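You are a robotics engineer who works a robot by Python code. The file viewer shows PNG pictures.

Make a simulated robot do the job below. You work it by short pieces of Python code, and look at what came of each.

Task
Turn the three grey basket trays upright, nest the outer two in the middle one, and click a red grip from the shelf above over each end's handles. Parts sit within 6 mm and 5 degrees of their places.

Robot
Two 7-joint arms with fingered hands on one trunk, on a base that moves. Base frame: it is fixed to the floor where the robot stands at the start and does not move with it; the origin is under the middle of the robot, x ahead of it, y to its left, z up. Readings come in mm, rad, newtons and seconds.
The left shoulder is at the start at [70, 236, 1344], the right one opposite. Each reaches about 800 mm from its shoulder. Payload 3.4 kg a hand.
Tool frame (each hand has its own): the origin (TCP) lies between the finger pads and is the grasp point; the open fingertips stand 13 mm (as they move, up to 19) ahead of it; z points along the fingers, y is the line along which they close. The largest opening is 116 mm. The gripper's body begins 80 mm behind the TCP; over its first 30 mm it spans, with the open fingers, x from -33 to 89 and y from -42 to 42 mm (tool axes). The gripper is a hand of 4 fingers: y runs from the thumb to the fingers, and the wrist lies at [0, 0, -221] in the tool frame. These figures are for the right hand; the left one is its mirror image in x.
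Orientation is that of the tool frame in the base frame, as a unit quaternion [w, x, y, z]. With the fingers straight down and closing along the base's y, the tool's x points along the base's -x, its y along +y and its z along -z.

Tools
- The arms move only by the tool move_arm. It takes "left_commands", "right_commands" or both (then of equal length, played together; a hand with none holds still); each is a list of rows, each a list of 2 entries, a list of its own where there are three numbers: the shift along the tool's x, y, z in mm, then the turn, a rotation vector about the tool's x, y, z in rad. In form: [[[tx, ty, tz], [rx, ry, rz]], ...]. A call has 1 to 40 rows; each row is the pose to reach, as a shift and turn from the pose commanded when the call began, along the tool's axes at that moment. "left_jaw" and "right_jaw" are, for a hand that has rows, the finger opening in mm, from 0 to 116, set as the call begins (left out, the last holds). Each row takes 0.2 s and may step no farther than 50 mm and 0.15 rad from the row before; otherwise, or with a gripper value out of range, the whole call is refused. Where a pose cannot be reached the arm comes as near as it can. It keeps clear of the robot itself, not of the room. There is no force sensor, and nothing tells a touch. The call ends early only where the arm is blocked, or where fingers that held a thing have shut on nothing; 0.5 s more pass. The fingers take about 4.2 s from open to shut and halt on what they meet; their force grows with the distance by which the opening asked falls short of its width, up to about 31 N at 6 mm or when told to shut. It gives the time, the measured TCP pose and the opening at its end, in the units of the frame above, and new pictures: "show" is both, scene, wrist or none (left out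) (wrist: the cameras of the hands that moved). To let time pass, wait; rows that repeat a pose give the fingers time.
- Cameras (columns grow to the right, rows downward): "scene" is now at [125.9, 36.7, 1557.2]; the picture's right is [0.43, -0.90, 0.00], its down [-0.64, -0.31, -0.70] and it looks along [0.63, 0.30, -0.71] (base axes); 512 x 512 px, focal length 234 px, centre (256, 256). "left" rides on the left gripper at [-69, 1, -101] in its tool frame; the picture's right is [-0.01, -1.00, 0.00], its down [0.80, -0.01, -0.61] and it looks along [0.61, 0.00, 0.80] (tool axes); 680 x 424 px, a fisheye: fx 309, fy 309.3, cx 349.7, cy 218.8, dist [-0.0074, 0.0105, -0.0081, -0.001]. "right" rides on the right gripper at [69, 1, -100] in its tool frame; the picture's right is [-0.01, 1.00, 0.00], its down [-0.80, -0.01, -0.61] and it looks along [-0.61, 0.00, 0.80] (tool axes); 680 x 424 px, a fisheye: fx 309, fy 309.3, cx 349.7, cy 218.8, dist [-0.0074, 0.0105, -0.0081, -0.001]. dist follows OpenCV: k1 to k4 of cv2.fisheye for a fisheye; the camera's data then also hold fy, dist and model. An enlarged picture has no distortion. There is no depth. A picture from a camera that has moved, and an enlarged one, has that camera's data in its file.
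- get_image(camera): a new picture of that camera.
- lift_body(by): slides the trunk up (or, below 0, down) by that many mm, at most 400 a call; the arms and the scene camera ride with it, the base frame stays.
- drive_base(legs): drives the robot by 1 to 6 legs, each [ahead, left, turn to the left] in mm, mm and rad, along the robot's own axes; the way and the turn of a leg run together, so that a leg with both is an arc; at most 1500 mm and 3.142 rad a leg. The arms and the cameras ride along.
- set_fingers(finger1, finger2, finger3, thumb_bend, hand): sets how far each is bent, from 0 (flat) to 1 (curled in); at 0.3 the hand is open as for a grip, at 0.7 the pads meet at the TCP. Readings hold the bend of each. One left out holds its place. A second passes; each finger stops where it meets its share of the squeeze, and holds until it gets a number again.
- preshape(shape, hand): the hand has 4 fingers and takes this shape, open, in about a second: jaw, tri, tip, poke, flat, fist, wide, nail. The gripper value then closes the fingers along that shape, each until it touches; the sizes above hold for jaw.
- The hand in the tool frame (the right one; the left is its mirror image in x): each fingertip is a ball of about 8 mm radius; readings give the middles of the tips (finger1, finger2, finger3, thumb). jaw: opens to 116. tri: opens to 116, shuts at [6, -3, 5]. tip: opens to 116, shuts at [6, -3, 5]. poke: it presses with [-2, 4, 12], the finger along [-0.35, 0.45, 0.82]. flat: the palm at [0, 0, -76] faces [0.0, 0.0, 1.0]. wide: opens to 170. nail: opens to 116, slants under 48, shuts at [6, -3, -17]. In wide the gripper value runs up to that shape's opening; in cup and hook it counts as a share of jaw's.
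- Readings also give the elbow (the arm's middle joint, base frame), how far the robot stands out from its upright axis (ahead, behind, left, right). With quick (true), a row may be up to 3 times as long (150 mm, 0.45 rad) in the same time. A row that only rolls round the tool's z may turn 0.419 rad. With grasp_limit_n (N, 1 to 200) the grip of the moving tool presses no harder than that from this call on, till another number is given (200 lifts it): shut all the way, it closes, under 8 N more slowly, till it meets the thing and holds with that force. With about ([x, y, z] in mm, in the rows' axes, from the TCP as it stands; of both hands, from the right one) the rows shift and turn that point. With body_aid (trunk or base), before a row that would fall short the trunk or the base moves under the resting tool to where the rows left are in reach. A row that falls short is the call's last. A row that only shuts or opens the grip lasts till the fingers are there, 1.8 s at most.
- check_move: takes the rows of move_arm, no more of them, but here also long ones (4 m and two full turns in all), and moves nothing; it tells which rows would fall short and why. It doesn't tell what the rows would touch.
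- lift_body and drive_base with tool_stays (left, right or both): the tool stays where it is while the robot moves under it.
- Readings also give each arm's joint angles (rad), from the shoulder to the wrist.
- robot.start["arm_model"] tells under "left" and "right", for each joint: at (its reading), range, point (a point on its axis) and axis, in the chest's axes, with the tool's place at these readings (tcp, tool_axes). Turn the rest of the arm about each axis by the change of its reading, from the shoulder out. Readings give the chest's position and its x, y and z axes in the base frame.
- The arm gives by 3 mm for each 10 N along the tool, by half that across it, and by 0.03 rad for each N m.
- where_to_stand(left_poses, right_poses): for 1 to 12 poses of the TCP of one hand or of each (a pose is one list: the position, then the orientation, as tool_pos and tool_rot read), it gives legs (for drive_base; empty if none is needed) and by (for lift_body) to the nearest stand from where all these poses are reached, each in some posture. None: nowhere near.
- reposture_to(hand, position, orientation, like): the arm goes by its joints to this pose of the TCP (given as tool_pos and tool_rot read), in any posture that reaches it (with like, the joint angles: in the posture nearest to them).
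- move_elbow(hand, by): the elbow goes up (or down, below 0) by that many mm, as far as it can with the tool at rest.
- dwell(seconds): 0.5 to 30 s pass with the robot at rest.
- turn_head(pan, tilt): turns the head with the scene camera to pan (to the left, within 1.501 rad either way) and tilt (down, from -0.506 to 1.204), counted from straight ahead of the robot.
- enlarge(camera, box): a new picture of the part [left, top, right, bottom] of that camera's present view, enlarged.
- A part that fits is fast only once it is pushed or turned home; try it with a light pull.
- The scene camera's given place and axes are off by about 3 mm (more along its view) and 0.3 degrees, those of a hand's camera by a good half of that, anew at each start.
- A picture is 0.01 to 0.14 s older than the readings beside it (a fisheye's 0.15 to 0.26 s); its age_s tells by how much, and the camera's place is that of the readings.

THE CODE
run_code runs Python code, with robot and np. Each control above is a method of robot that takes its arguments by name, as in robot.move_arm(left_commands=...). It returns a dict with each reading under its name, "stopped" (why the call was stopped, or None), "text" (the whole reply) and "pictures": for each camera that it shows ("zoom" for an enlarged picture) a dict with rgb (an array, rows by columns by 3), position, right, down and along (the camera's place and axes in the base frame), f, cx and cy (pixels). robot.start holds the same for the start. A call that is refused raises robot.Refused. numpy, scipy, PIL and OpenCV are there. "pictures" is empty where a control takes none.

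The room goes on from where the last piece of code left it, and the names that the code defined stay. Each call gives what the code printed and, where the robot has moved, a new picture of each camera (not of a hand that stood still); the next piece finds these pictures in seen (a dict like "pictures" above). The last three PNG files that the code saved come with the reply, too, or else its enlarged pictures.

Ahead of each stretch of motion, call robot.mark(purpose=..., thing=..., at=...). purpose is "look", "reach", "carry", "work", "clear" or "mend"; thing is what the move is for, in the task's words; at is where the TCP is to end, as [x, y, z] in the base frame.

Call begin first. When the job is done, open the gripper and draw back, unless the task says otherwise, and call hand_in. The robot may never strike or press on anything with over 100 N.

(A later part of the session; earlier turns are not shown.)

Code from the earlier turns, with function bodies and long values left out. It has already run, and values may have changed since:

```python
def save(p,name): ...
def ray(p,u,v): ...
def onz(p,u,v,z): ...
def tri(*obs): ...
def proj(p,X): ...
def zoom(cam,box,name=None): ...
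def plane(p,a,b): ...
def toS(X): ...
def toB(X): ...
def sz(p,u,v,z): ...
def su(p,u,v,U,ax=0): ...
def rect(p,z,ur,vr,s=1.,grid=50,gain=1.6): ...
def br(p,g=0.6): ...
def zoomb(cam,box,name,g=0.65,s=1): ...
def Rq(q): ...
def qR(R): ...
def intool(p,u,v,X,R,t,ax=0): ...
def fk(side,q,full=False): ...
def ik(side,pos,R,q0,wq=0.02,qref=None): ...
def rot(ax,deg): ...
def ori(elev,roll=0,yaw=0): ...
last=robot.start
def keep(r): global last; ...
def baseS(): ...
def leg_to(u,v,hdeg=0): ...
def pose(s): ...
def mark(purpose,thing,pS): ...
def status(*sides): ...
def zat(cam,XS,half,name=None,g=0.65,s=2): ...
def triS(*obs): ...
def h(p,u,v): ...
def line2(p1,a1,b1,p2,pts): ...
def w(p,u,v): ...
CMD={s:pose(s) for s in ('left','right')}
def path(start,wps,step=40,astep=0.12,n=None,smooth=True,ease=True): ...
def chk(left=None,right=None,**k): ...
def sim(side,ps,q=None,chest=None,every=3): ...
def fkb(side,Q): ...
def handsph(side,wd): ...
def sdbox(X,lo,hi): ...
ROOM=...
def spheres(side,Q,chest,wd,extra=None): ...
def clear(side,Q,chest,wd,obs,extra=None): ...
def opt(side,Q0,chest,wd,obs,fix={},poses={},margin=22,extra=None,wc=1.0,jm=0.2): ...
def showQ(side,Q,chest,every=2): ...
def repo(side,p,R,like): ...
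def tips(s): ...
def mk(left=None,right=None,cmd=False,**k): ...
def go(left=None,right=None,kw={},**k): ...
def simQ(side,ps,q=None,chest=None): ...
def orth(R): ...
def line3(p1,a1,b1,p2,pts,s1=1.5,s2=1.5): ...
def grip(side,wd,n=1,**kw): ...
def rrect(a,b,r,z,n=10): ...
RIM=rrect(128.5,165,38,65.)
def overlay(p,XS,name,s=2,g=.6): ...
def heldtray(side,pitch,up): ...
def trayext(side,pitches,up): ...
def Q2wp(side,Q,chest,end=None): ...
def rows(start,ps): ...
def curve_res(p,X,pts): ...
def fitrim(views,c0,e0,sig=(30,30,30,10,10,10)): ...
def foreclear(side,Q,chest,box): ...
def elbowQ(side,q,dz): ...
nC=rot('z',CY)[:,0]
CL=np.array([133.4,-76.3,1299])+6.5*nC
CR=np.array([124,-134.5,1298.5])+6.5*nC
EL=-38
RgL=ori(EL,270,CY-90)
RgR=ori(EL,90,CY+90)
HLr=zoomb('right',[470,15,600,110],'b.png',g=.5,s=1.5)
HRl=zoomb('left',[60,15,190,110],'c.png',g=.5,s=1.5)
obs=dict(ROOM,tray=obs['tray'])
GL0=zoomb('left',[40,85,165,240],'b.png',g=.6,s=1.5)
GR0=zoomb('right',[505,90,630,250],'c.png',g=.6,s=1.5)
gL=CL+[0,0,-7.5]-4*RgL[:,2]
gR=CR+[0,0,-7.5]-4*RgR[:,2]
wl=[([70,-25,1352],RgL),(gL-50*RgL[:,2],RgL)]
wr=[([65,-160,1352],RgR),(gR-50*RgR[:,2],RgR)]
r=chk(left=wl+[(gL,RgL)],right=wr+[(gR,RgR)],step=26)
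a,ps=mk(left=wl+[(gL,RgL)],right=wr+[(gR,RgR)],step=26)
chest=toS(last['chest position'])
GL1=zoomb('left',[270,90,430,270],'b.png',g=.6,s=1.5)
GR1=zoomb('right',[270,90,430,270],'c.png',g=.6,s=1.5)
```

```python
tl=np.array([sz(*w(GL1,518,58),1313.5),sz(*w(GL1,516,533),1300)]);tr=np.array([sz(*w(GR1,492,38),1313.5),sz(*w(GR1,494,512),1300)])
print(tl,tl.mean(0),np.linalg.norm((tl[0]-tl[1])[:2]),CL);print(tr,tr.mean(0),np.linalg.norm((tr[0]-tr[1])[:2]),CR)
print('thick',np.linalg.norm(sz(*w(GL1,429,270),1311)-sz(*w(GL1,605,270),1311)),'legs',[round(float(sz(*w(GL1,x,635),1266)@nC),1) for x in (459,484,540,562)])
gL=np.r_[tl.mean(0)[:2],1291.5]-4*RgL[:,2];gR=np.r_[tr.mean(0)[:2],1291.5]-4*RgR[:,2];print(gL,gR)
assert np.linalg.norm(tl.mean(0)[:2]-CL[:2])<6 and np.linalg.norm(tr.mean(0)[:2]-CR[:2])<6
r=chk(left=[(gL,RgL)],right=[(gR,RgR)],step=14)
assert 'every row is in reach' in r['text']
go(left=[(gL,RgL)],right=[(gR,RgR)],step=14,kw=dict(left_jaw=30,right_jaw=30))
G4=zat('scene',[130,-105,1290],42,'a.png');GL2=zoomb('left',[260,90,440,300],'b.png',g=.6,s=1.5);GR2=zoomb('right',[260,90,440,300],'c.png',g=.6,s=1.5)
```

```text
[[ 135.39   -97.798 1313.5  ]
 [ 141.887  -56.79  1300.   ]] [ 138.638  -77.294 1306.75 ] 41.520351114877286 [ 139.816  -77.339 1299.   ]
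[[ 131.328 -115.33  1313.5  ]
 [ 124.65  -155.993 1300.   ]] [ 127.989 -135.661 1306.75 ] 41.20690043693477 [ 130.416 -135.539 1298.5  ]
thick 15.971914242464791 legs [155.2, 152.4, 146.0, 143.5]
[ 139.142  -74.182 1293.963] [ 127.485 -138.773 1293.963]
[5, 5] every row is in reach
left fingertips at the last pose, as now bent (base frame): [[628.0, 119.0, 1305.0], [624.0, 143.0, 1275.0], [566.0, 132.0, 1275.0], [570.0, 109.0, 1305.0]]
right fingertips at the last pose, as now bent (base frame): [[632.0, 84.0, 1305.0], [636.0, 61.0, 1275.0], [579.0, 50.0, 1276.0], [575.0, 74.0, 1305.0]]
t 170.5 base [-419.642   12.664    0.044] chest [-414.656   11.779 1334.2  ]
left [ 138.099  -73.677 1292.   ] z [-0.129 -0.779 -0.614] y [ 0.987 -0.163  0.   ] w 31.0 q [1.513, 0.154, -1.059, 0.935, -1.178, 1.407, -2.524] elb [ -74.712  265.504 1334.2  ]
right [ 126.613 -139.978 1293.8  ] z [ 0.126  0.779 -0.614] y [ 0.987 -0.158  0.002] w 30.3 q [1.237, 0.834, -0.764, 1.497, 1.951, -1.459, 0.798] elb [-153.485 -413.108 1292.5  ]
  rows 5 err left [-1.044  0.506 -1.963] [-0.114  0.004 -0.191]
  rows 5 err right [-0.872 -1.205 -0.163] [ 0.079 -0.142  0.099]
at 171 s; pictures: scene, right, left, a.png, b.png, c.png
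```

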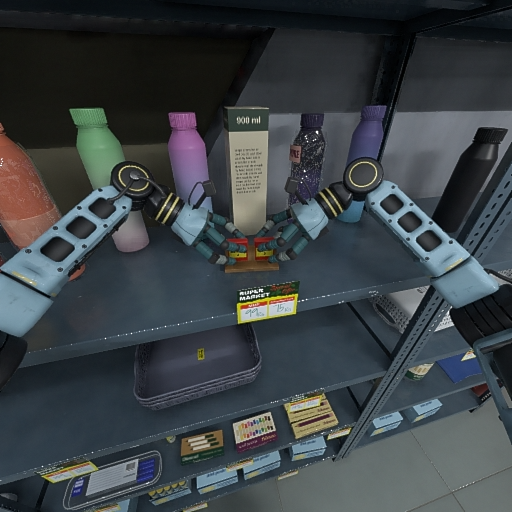

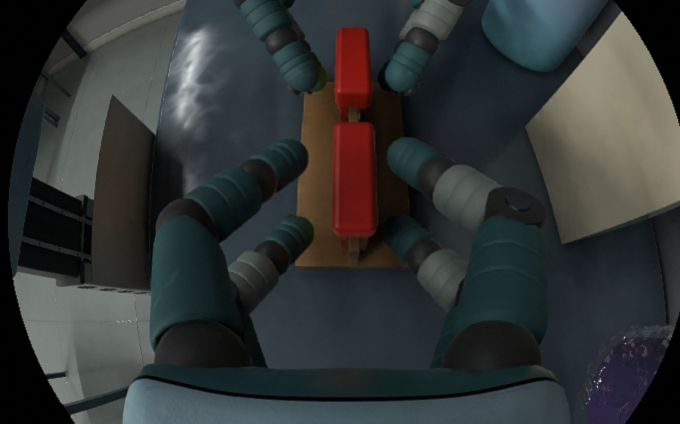

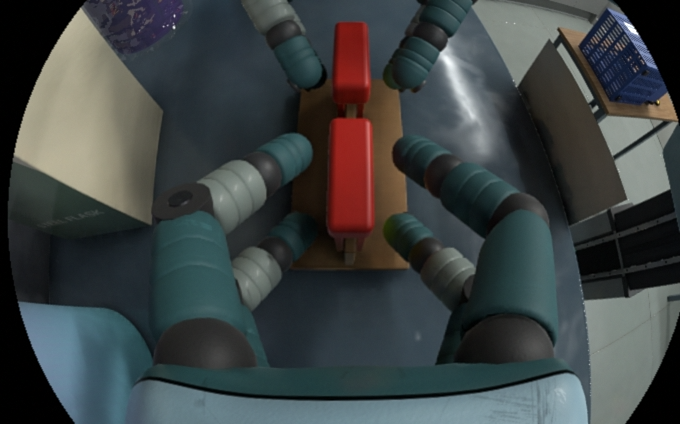

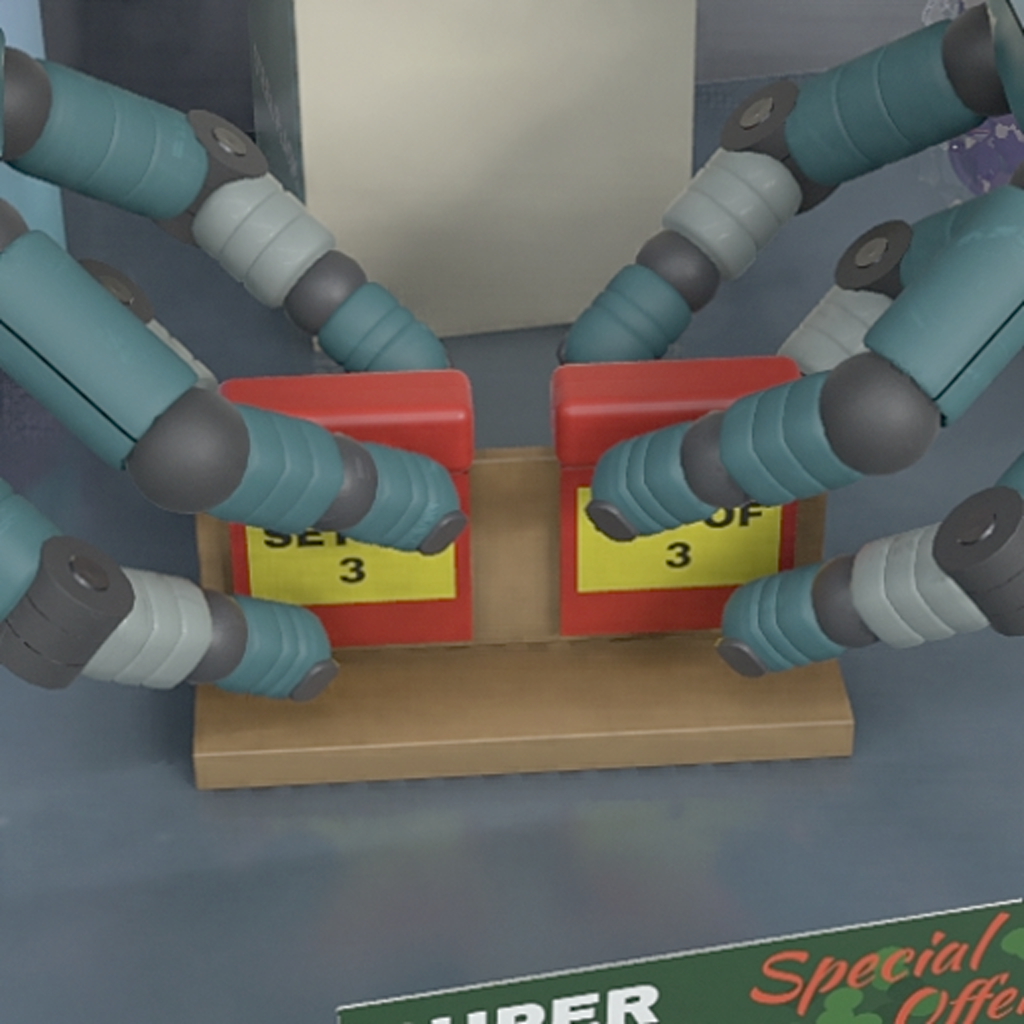

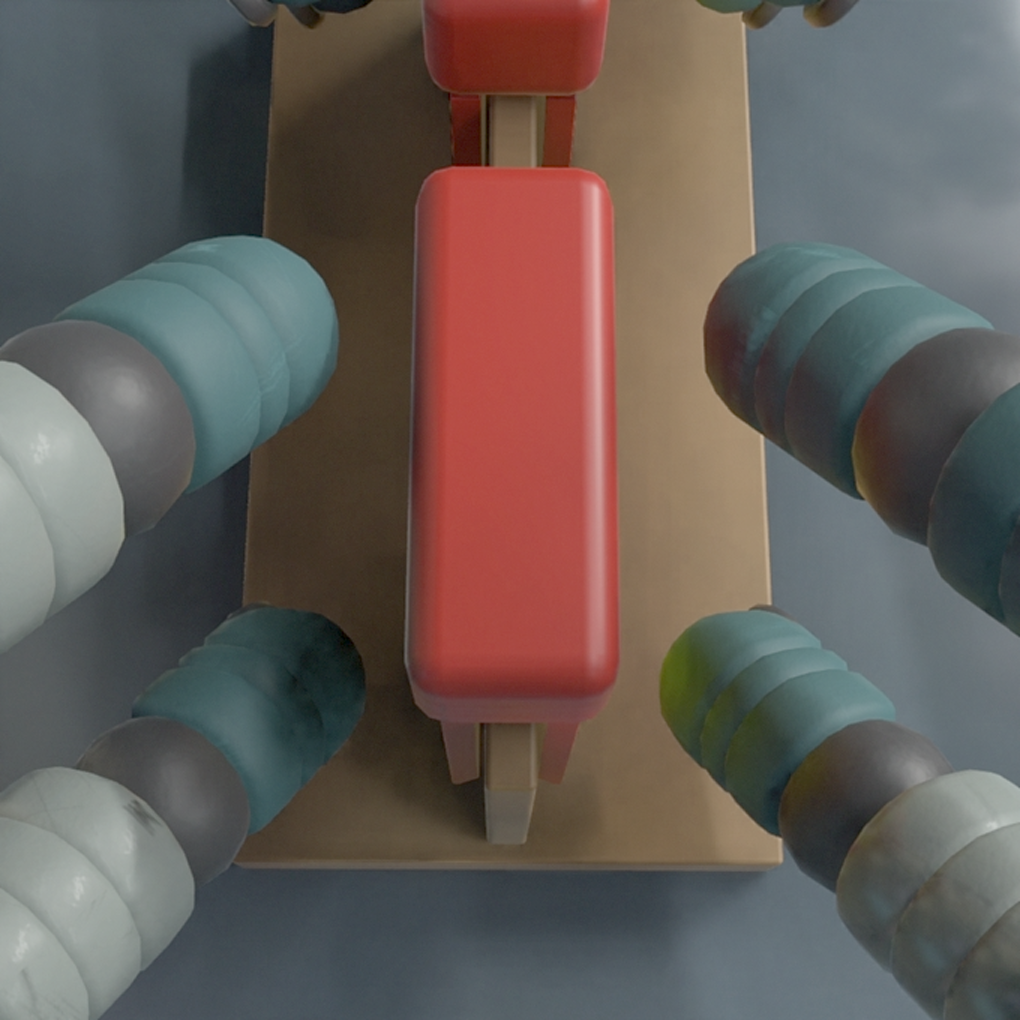

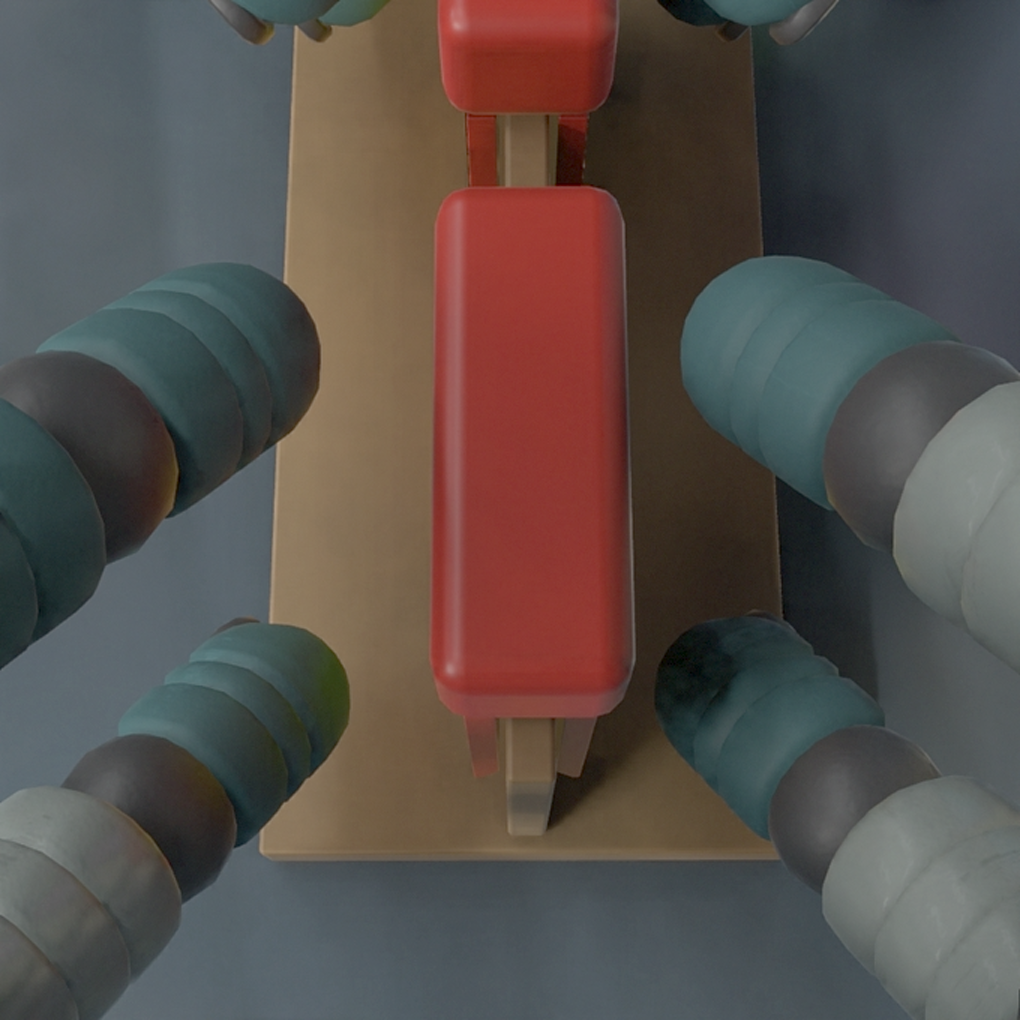

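```python
go(left=[(CMD['left'][0]+.4*nC+[0,0,1],RgL)],right=[(CMD['right'][0]+2.0*nC+[0,.7,0],RgR)],cmd=True,n=2,kw=dict(left_jaw=0,right_jaw=0))
if max(last['left_width'],last['right_width'])>16:
    r=keep(robot.move_arm(left_commands=[[[0,0,0],[0,0,0]]],right_commands=[[[0,0,0],[0,0,0]]],left_jaw=0,right_jaw=0));status()
print(last['left_fingertips'],last['right_fingertips'])
GL3=zoom('left',[260,90,440,300]);GR3=zoom('right',[260,90,440,300])
assert all(9<last[s+'_width']<18 for s in ('left','right'))
GRASP={s:pose(s) for s in ('left','right')}
mark('carry','red grips',pose('right')[0]+[0,0,58])
go(left=[(CMD['left'][0]+[0,0,58],RgL)],right=[(CMD['right'][0]+[0,0,58],RgR)],cmd=True,step=10)
print(last['left_fingertips'],last['right_fingertips'])
G4=zat('scene',[130,-105,1320],42,'a.png');GL4=zoomb('left',[260,90,440,300],'b.png',g=.6,s=1.5);GR4=zoomb('right',[260,90,440,300],'c.png',g=.6,s=1.5)
```

```text
t 172.7 base [-419.642   12.664    0.044] chest [-414.75    11.812 1334.2  ]
left [ 139.82   -75.121 1293.   ] z [-0.127 -0.779 -0.614] y [ 0.987 -0.161 -0.001] w 11.6 q [1.515, 0.15, -1.059, 0.93, -1.178, 1.405, -2.524] elb [ -71.948  264.014 1331.1  ]
right [ 129.028 -139.123 1293.5  ] z [ 0.126  0.779 -0.614] y [ 0.987 -0.158  0.002] w 12.4 q [1.241, 0.826, -0.768, 1.485, 1.948, -1.461, 0.794] elb [-153.141 -410.899 1288.   ]
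  rows 2 err left [ 0.283 -0.875 -1.963] [-0.096  0.073 -0.046]
  rows 2 err right [-0.432 -0.73  -0.463] [ 0.079 -0.142  0.099]
[[-19.2, 12.8, 3.5], [19.3, 10.4, 4.0], [18.2, -9.8, 4.4], [-19.2, -12.3, 3.8]] [[18.6, 13.5, 4.4], [-18.8, 9.4, 4.0], [-19.0, -9.7, 4.4], [19.7, -11.5, 2.5]]
t 174.7 base [-419.642   12.664    0.044] chest [-414.562   11.746 1334.2  ]
left [ 139.458  -73.725 1352.3  ] z [-0.127 -0.779 -0.614] y [ 0.987 -0.161 -0.001] w 12.0 q [1.648, 0.082, -1.026, 0.785, -1.152, 1.496, -2.506] elb [ -77.052  247.791 1369.9  ]
right [ 129.923 -138.375 1351.2  ] z [ 0.126  0.779 -0.614] y [ 0.987 -0.158  0.002] w 12.3 q [1.386, 0.759, -0.752, 1.389, 1.95, -1.564, 0.859] elb [-139.953 -398.223 1313.8  ]
  rows 7 err left [-0.079  0.521 -0.663] [-0.096  0.073 -0.046]
  rows 7 err right [ 0.463  0.018 -0.763] [ 0.079 -0.142  0.099]
[[-19.2, 12.8, 3.5], [19.3, 10.4, 4.0], [18.9, -11.5, 4.3], [-19.2, -12.3, 3.8]] [[18.6, 13.5, 4.4], [-18.8, 9.4, 4.0], [-19.0, -9.7, 4.4], [19.7, -11.5, 2.5]]
at 175 s; pictures: scene, right, left, a.png, b.png, c.png
```

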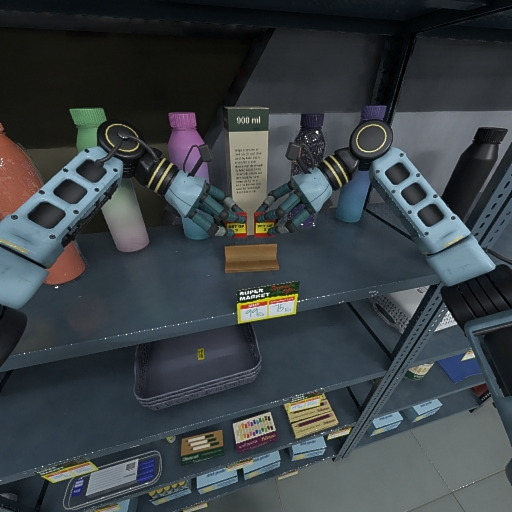

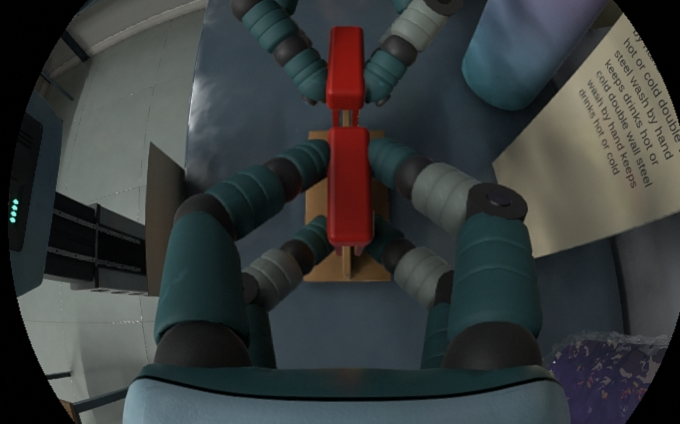

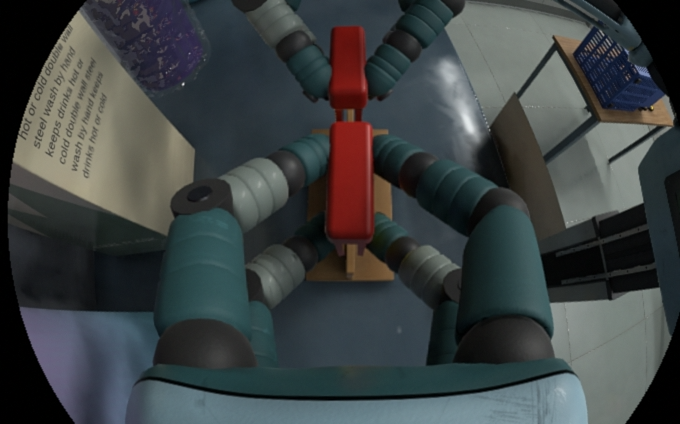

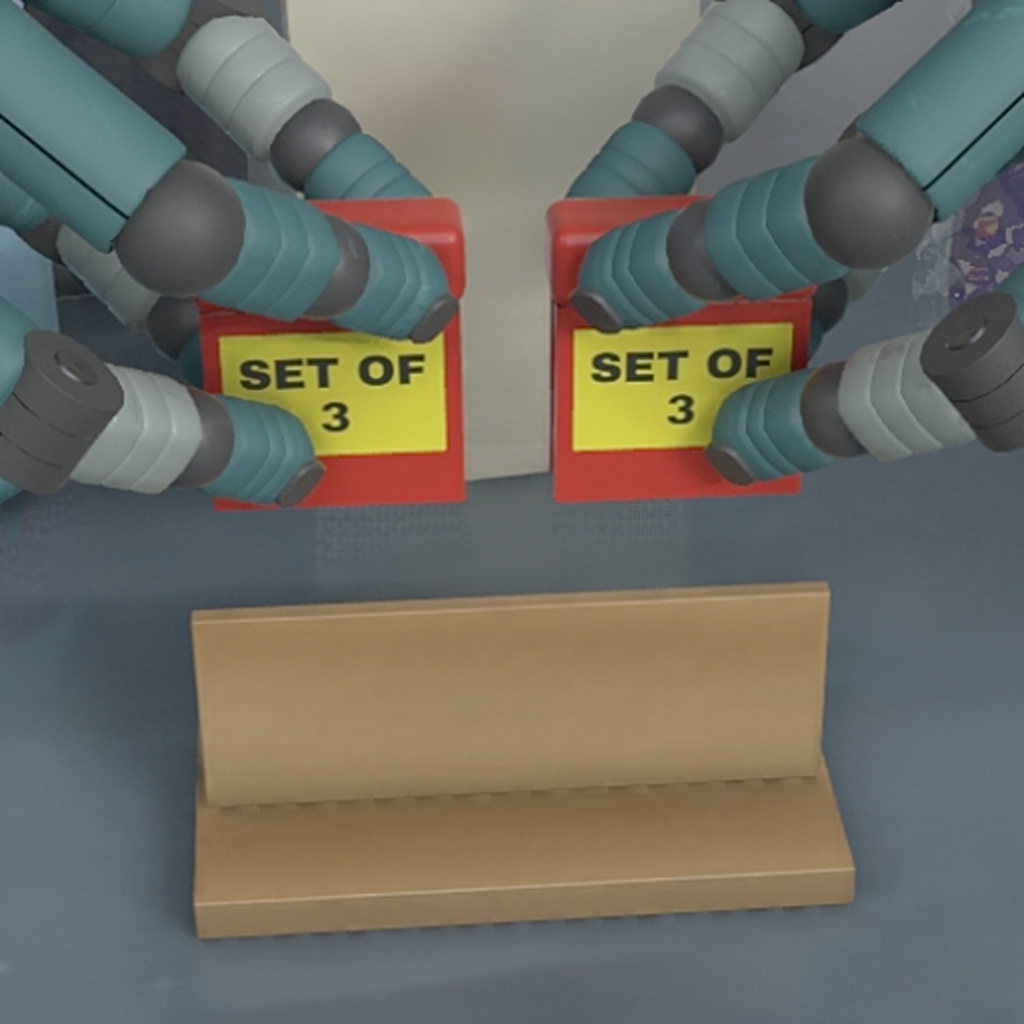

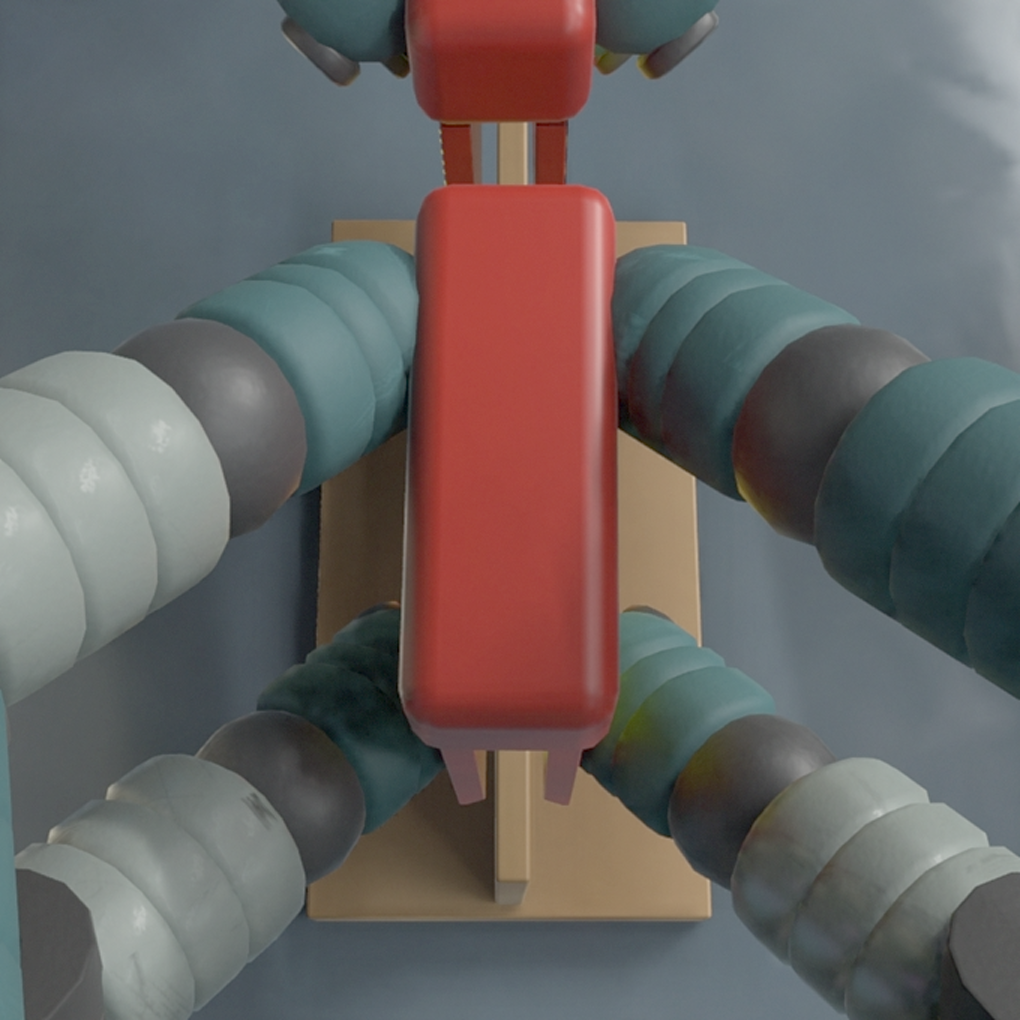

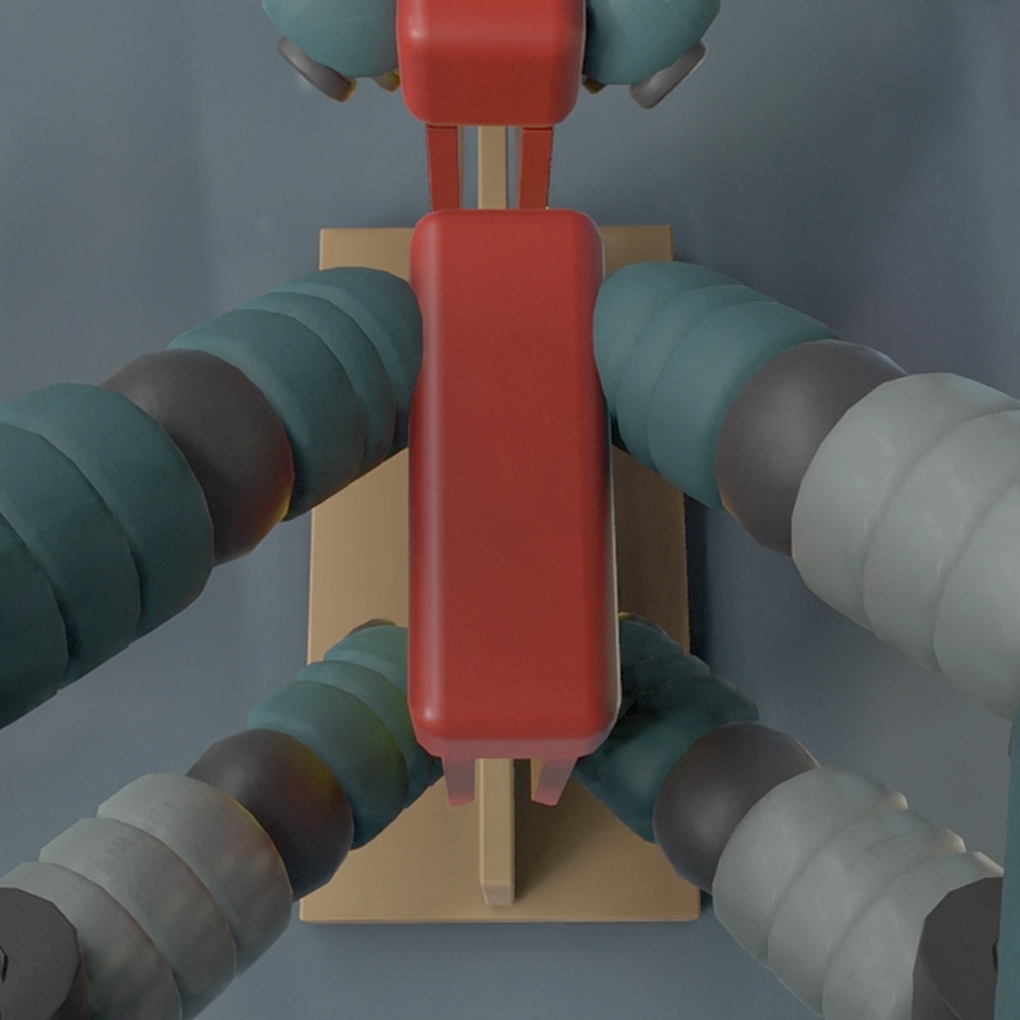

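```python
wl=[([60,-50,1366],RgL),([-108,90,1366],RgL)];wr=[([60,-135,1366],RgR),([-80,-110,1366],RgR)]
r=chk(left=wl,right=wr,step=32)
a,ps=mk(left=wl,right=wr,step=32);chest=toS(last['chest position']);ok='every row is in reach' in r['text']
for s in ps:
    Q=simQ(s,ps[s]);showQ(s,Q,chest,5);cl=clear(s,Q,chest,14,ROOM);print(cl);ok&=min(cl.values())>15
assert ok
mark('carry','red grips',[-80,-110,1046])
go(left=wl,right=wr,step=32)
chest=toS(last['chest position']);m=99
for s in ('left','right'):
    q=np.array([last[s+'_joint angles']])
    for dz in range(0,330,20):
        cl=clear(s,q,chest-[0,0,dz],14,ROOM);m=min([m]+list(cl.values()))
print('min clearance on the way down',m)
STH=zat('scene',[170,48,960],70,'c.png')
assert m>20
r=keep(robot.lift_body(by=-320));status()
ST=zat('scene',[150,45,930],110,'a.png')
```

```text
[11, 11] every row is in reach
left fingertips at the last pose, as now bent (base frame): [[324.0, 189.0, 1377.0], [317.0, 212.0, 1348.0], [297.0, 208.0, 1348.0], [300.0, 186.0, 1378.0]]
right fingertips at the last pose, as now bent (base frame): [[411.0, 40.0, 1379.0], [412.0, 16.0, 1349.0], [392.0, 13.0, 1349.0], [386.0, 35.0, 1380.0]]
0 [ 122.  -70. 1356.] el,yaw -38 -99 x [ 0.1   0.61 -0.79] [ 1.62  0.15 -1.02  0.93 -1.15  1.48 -2.43] elb [ -74.  263. 1363.]
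5 [ -14.   -7. 1366.] el,yaw -38 -99 x [ 0.1   0.61 -0.79] [ 1.48  0.61 -0.92  1.79 -1.07  1.36 -2.04] elb [-109.  384. 1330.]
10 [-108.   90. 1366.] el,yaw -38 -99 x [ 0.1   0.61 -0.79] [ 1.32  1.06 -0.67  2.19 -0.81  1.37 -2.02] elb [-197.  477. 1320.]
{'upper': 68, 'tagU': 44, 'top': 52, 'bot1': 49, 'bot2': 63}
0 [ 118. -138. 1355.] el,yaw -38 81 x [0.1  0.61 0.79] [ 1.37  0.78 -0.74  1.44  1.96 -1.56  0.89] elb [-140. -405. 1314.]
5 [  13. -130. 1366.] el,yaw -38 81 x [0.1  0.61 0.79] [ 1.25  1.04 -0.63  1.91  2.1  -1.45  1.12] elb [-195. -453. 1309.]
10 [ -80. -110. 1366.] el,yaw -38 81 x [0.1  0.61 0.79] [ 1.18  1.26 -0.5   2.27  2.25 -1.31  1.28] elb [-249. -482. 1321.]
{'upper': 76, 'postR': 69, 'tagU': 36, 'top': 52, 'bot1': 79}
t 178.2 base [-419.642   12.664    0.044] chest [-416.102   12.493 1335.6  ]
left [-108.596   89.584 1366.9  ] z [-0.122 -0.774 -0.621] y [ 0.988 -0.157  0.001] w 12.3 q [1.346, 1.063, -0.693, 2.196, -0.806, 1.37, -2.014] elb [-199.691  478.699 1322.8  ]
right [ -81.487 -110.057 1367.3  ] z [ 0.125  0.778 -0.615] y [ 0.987 -0.163 -0.005] w 12.5 q [1.164, 1.279, -0.48, 2.272, 2.265, -1.3, 1.271] elb [-256.614 -481.46  1323.1  ]
  rows 11 err left [-0.596 -0.416  0.9  ] [ 0.378 -0.124  0.176]
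  rows 11 err right [-1.487 -0.057  1.3  ] [ 0.071  0.268 -0.161]
min clearance on the way down 27
t 182.9 base [-419.642   12.664    0.044] chest [-415.469   12.485 1015.5  ]
left [-109.381   90.068 1045.9  ] z [-0.121 -0.773 -0.622] y [ 0.988 -0.158  0.003] w 12.3 q [1.36, 1.073, -0.712, 2.196, -0.799, 1.363, -2.025] elb [-198.847  482.958 1007.4  ]
right [ -82.542 -110.96  1046.4  ] z [ 0.125  0.778 -0.615] y [ 0.987 -0.163 -0.005] w 12.4 q [1.182, 1.285, -0.497, 2.271, 2.271, -1.297, 1.265] elb [-256.001 -483.049 1006.1  ]
at 183 s; pictures: scene, right, left, c.png, a.png
```

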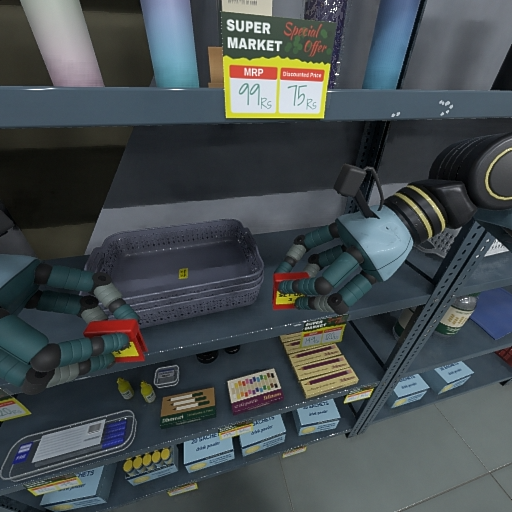

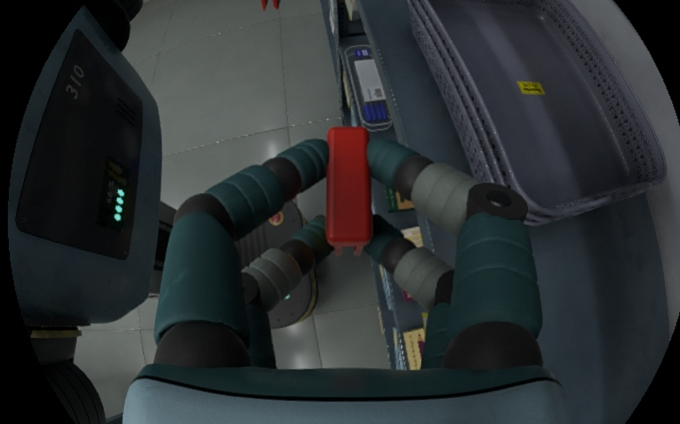

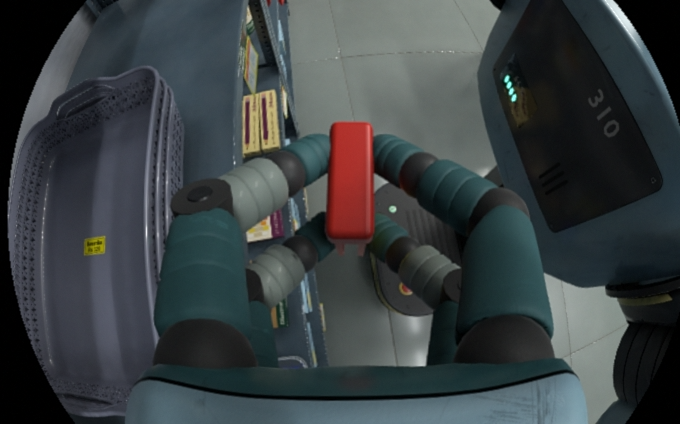

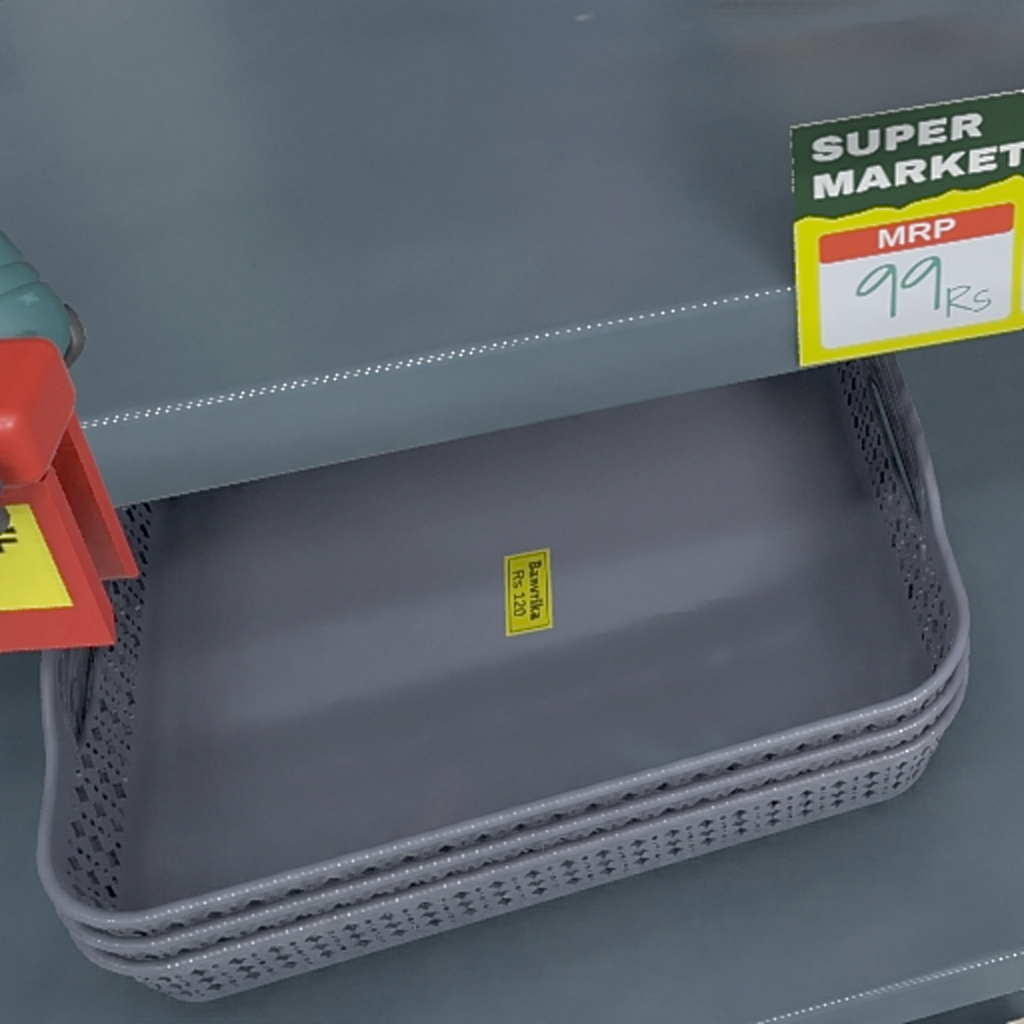

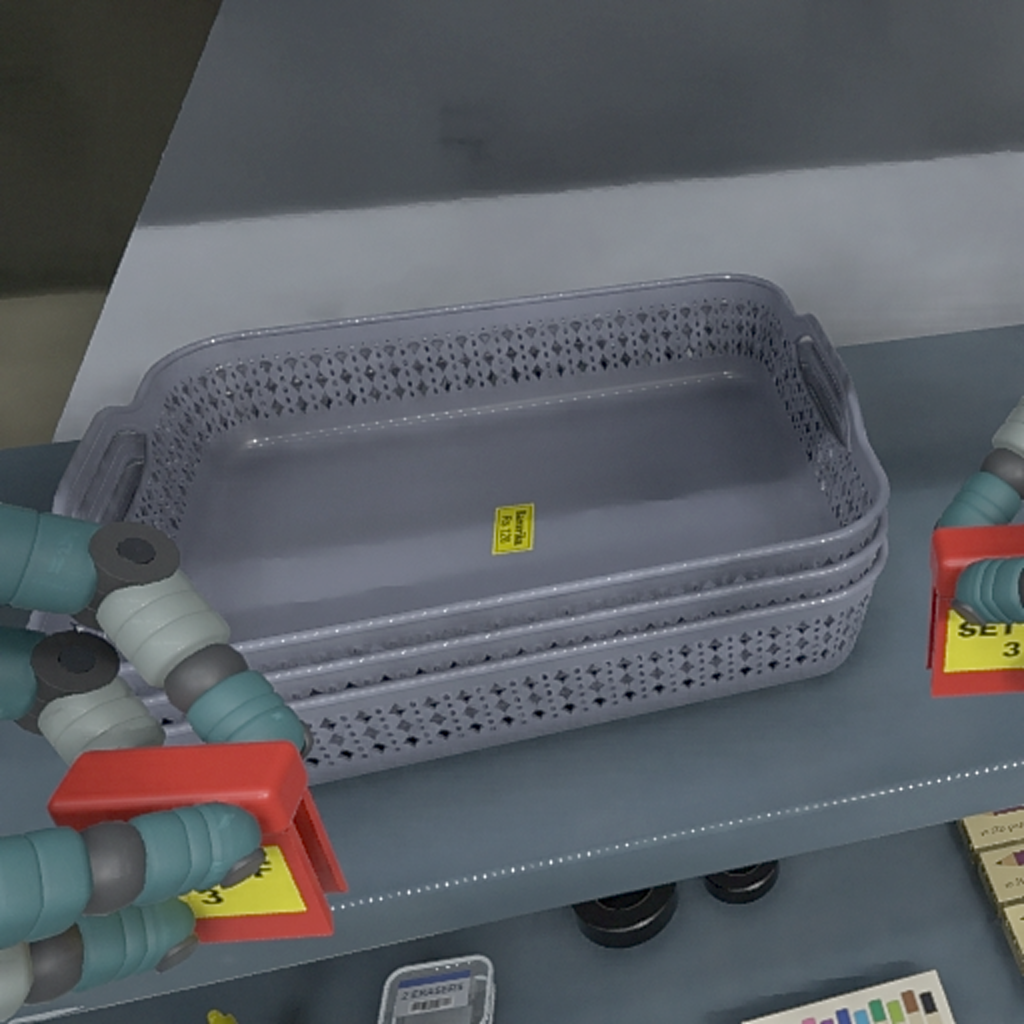

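```python
xt=fitrim([(ST,2,[(230,336),(450,306),(690,278),(770,288),(160,372),(400,615),(600,577),(800,543),(865,520),(882,492),(868,455)]),
           (STH,2,[(200,903),(500,822),(850,725),(940,678),(962,610),(945,555),(47,850),(70,902),(52,760)]),
           (HLr,1.5,[(150,522),(50,562),(12,650),(70,820),(130,970),(850,412),(990,432)]),
           (HRl,1.5,[(700,748),(775,768),(793,900),(250,812),(140,880),(100,990)])],[170,48,897],[.01,.01,2])
print('hole tips L',su(*w(HLr,238,566),211,1),su(*w(HLr,690,492),215,1),'R',su(*w(HRl,648,788),-118,1))
print('handle top',su(*w(HLr,550,381),216,1),su(*w(HRl,440,720),-120,1))
BK=zoomb('right',[215,0,325,12],'a.png',g=.6,s=1.5)
overlay(ST,[RIM@rot('xyz',xt[3:]).T+xt[:3]],'b.png')
```

```text
fit [175.7  49.8 896.2  -0.1   0.4   2.2] rms 1.92
hole tips L [112.995 211.    947.404] [230.049 215.    947.193] R [ 126.308 -118.     949.307]
handle top [163.933 216.    979.074] [ 177.799 -120.     979.629]
at 183 s; pictures: a.png, b.png
```

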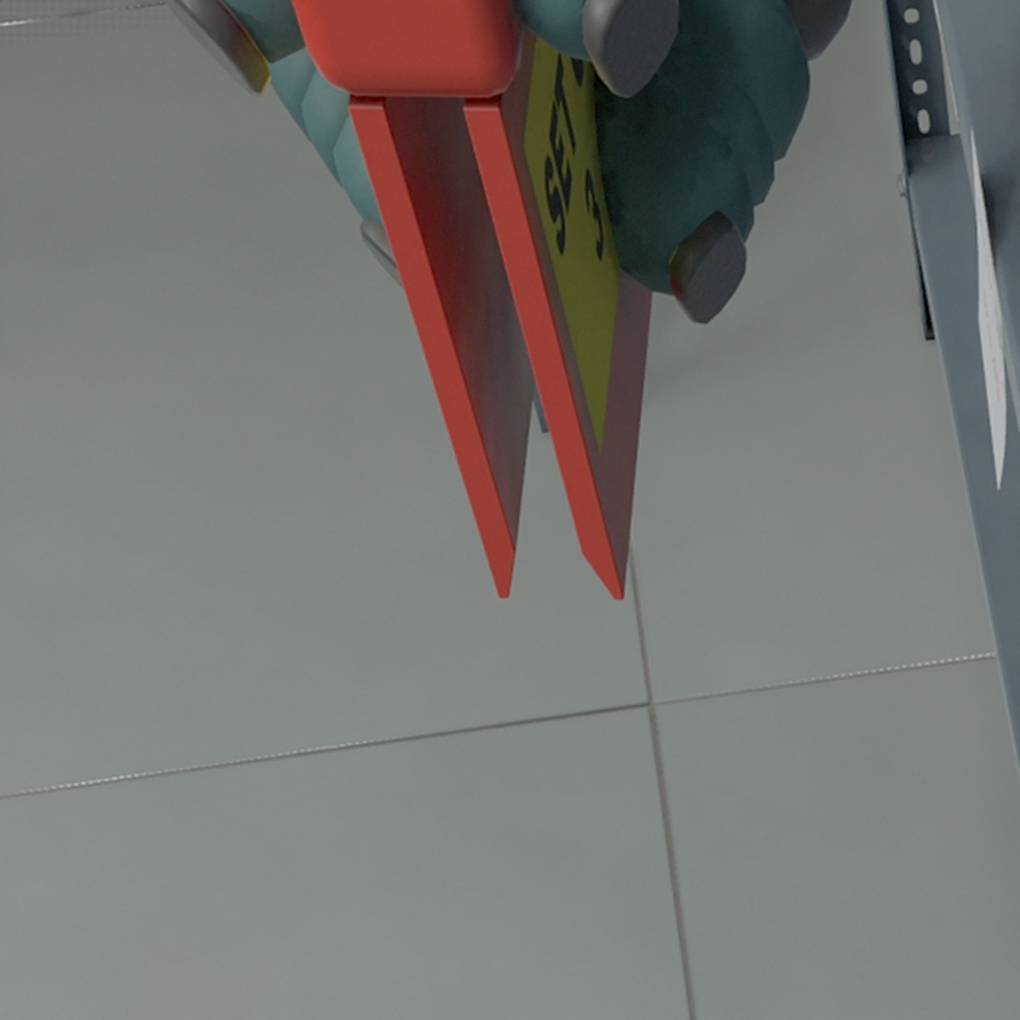

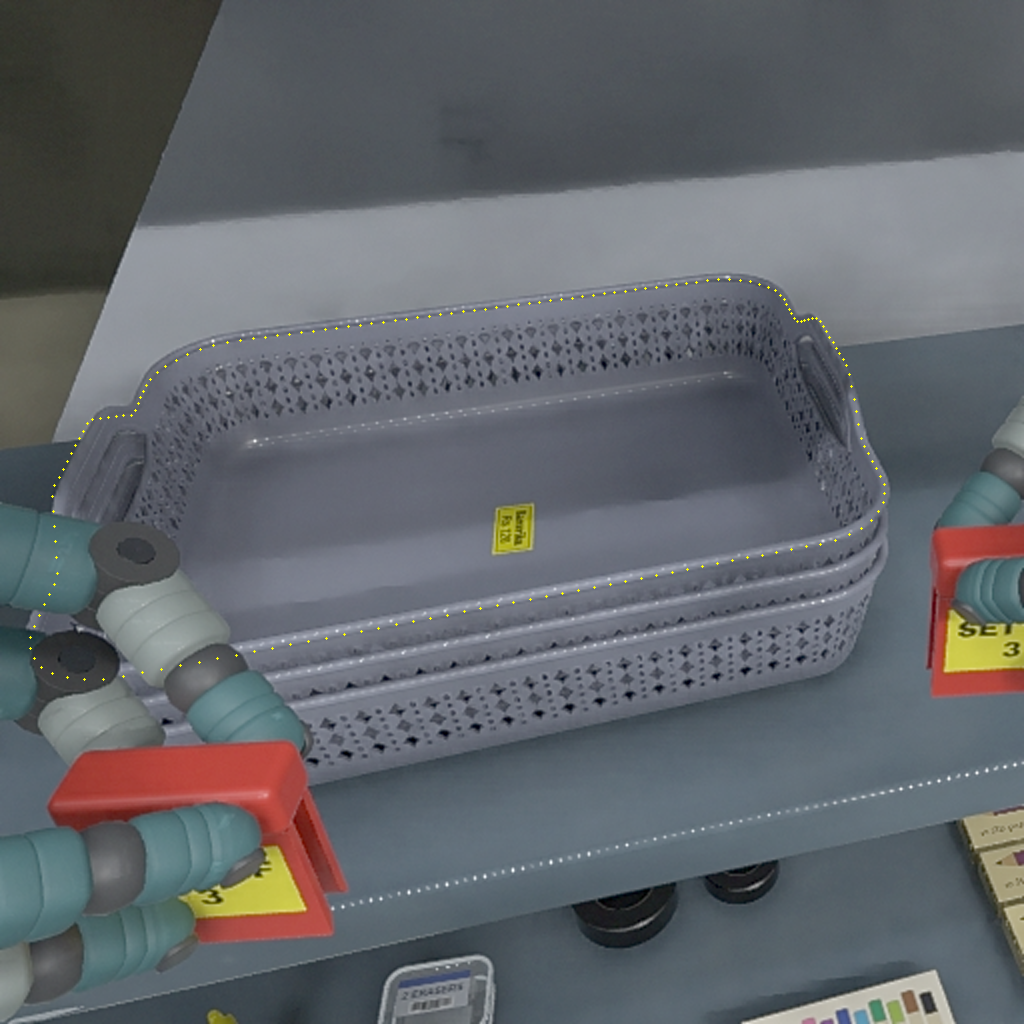

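```python
YW=2.2
RpL=ori(EL,270,YW);RpR=ori(EL,90,YW)
HOV={'left':(np.array([163,218,1024.]),RpL),'right':(np.array([176,-119,1024.]),RpR)}
chest=toS(last['chest position']);obs=dict(ROOM,tray=([40,-125,865],[308,224,967]))
WP={}
for s,qg in (('left',[1.4,1.0,-1.1,2.0,-2.3,1.4,-.55]),('right',[1.5,.7,-1.1,1.95,.8,-1.6,2.6])):
    qa=np.array(last[s+'_joint angles']);B=HOV[s];qb=ik(s,B[0]-chest,B[1],np.array(qg))[0]
    Q,c=opt(s,np.linspace(qa,qb,15),chest,14,obs,fix={0:qa},poses={14:B},jm=.2,margin=16,wc=1.0);print(s,c,clear(s,Q,chest,14,obs));showQ(s,Q,chest)
    WP[s]=Q2wp(s,Q,chest,B)
r=chk(**WP,step=26,astep=.12)
a,ps=mk(**WP,step=26,astep=.12)
for s in ps: print(s,np.array([[p[2],(p-221*R[:,2])[0],(p-221*R[:,2])[2]] for p,R in ps[s]]).T.round())
```

```text
left 1.0259536562916054 {'upper': 13, 'tray': 28}
0 [-109.   90. 1048.] el,yaw -39 -99 x [ 0.1   0.61 -0.78] [ 1.36  1.07 -0.71  2.19 -0.8   1.36 -2.02] elb [-200.  479. 1007.]
2 [ -66.  103. 1046.] el,yaw -41 -84 x [-0.07  0.65 -0.76] [ 1.36  1.09 -0.69  2.19 -0.98  1.35 -1.83] elb [-205.  482. 1009.]
4 [ -25.  119. 1044.] el,yaw -42 -69 x [-0.23  0.63 -0.74] [ 1.37  1.1  -0.69  2.18 -1.17  1.35 -1.62] elb [-206.  482. 1010.]
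6 [  15.  136. 1040.] el,yaw -43 -54 x [-0.38  0.57 -0.73] [ 1.38  1.09 -0.71  2.17 -1.38  1.37 -1.41] elb [-202.  480. 1010.]
8 [  54.  155. 1036.] el,yaw -42 -39 x [-0.5   0.46 -0.74] [ 1.39  1.05 -0.75  2.16 -1.6   1.4  -1.21] elb [-195.  475. 1009.]
10 [  91.  175. 1031.] el,yaw -41 -25 x [-0.58  0.31 -0.75] [ 1.4   1.01 -0.81  2.13 -1.83  1.45 -1.  ] elb [-183.  467. 1008.]
12 [ 128.  196. 1026.] el,yaw -40 -11 x [-0.62  0.15 -0.77] [ 1.42  0.94 -0.88  2.08 -2.05  1.52 -0.81] elb [-168.  455. 1007.]
14 [ 163.  218. 1024.] el,yaw -38 2 x [-0.61 -0.02 -0.79] [ 1.45  0.85 -0.96  1.97 -2.25  1.6  -0.64] elb [-150.  438. 1008.]
right 0.7715382952411515 {'upper': 12, 'tagU': 17, 'tray': 24}
0 [ -82. -111. 1048.] el,yaw -38 81 x [0.1  0.61 0.79] [ 1.18  1.29 -0.5   2.27  2.27 -1.3   1.27] elb [-255. -484. 1004.]
2 [ -43. -111. 1045.] el,yaw -39 70 x [0.22 0.59 0.78] [ 1.22  1.21 -0.54  2.25  2.05 -1.31  1.47] elb [-235. -475. 1001.]
4 [  -4. -112. 1041.] el,yaw -40 59 x [0.33 0.55 0.77] [ 1.26  1.13 -0.6   2.22  1.83 -1.33  1.66] elb [-215. -465.  998.]
6 [  34. -113. 1037.] el,yaw -40 48 x [0.43 0.48 0.76] [ 1.3   1.04 -0.66  2.19  1.61 -1.36  1.86] elb [-194. -452.  997.]
8 [  72. -114. 1033.] el,yaw -40 37 x [0.51 0.39 0.76] [ 1.34  0.95 -0.74  2.15  1.39 -1.41  2.04] elb [-173. -436.  996.]
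10 [ 108. -115. 1027.] el,yaw -39 25 x [0.57 0.28 0.77] [ 1.38  0.85 -0.83  2.09  1.18 -1.47  2.21] elb [-152. -417.  997.]
12 [ 143. -117. 1022.] el,yaw -39 14 x [0.6  0.16 0.78] [ 1.41  0.75 -0.92  2.    0.98 -1.54  2.37] elb [-132. -394.  999.]
14 [ 176. -119. 1024.] el,yaw -38 2 x [0.61 0.02 0.79] [ 1.47  0.62 -1.    1.87  0.82 -1.63  2.52] elb [-111. -365. 1007.]
[16, 16] every row is in reach
left fingertips at the last pose, as now bent (base frame): [[534.0, 430.0, 1036.0], [513.0, 418.0, 1006.0], [521.0, 399.0, 1006.0], [542.0, 406.0, 1037.0]]
right fingertips at the last pose, as now bent (base frame): [[666.0, 93.0, 1036.0], [643.0, 87.0, 1006.0], [635.0, 107.0, 1006.0], [656.0, 116.0, 1037.0]]
left [[1046. 1045. 1044. 1043. 1042. 1041. 1039. 1038. 1036. 1034. 1031. 1029. 1026. 1024. 1023. 1024.]
 [ -83.  -84.  -85.  -85.  -84.  -83.  -81.  -78.  -73.  -68.  -61.  -53.  -43.  -32.  -18.  -11.]
 [1185. 1188. 1190. 1191. 1191. 1191. 1190. 1188. 1185. 1182. 1178. 1173. 1168. 1163. 1160. 1160.]]
right [[1046. 1044. 1043. 1041. 1040. 1038. 1036. 1034. 1032. 1029. 1027. 1024. 1022. 1020. 1021. 1024.]
 [-108. -104.  -99.  -94.  -89.  -83.  -77.  -70.  -63.  -55.  -46.  -37.  -27.  -16.   -4.    2.]
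 [1183. 1183. 1183. 1183. 1182. 1180. 1179. 1176. 1174. 1171. 1167. 1164. 1160. 1157. 1158. 1160.]]
at 183 s; pictures: scene
```

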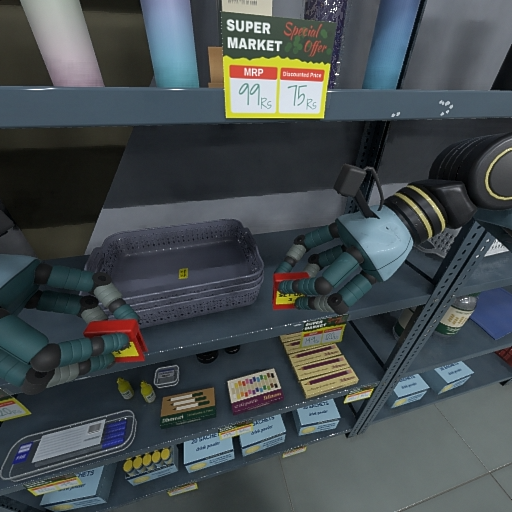

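```python
for s in WP:
    WP[s]=[(np.r_[p[:2],max(p[2]-2,1022)],R) for p,R in WP[s]]
mark('carry','red grips',HOV['right'][0])
go(**WP,step=24,astep=.11)
r=keep(robot.turn_head(pan=0.08,tilt=0.6))
HL=zoomb('left',[230,50,470,370],'b.png',g=.5,s=1.5);HR=zoomb('right',[230,50,470,370],'c.png',g=.5,s=1.5)
ST=zat('scene',[170,48,970],110,'a.png')
```

```text
t 187.8 base [-419.642   12.664    0.044] chest [-416.131   12.715 1014.4  ]
left [ 165.428  218.105 1021.8  ] z [ 0.787  0.029 -0.616] y [-0.04   0.999 -0.004] w 12.3 q [1.602, 0.902, -1.141, 1.97, -2.171, 1.518, -0.567] elb [-160.794  445.608 1034.6  ]
right [ 177.453 -118.253 1021.4  ] z [ 0.787  0.027 -0.616] y [ 0.037 -0.999  0.004] w 12.3 q [1.548, 0.66, -1.089, 1.869, 0.869, -1.58, 2.559] elb [-117.799 -371.618 1024.6  ]
  rows 18 err left [ 2.428  0.105 -0.2  ] [-0.203 -0.004  0.096]
  rows 18 err right [ 1.453  0.747 -0.6  ] [-0.255  0.003 -0.055]
at 189 s; pictures: scene, right, left, b.png, c.png, a.png
```

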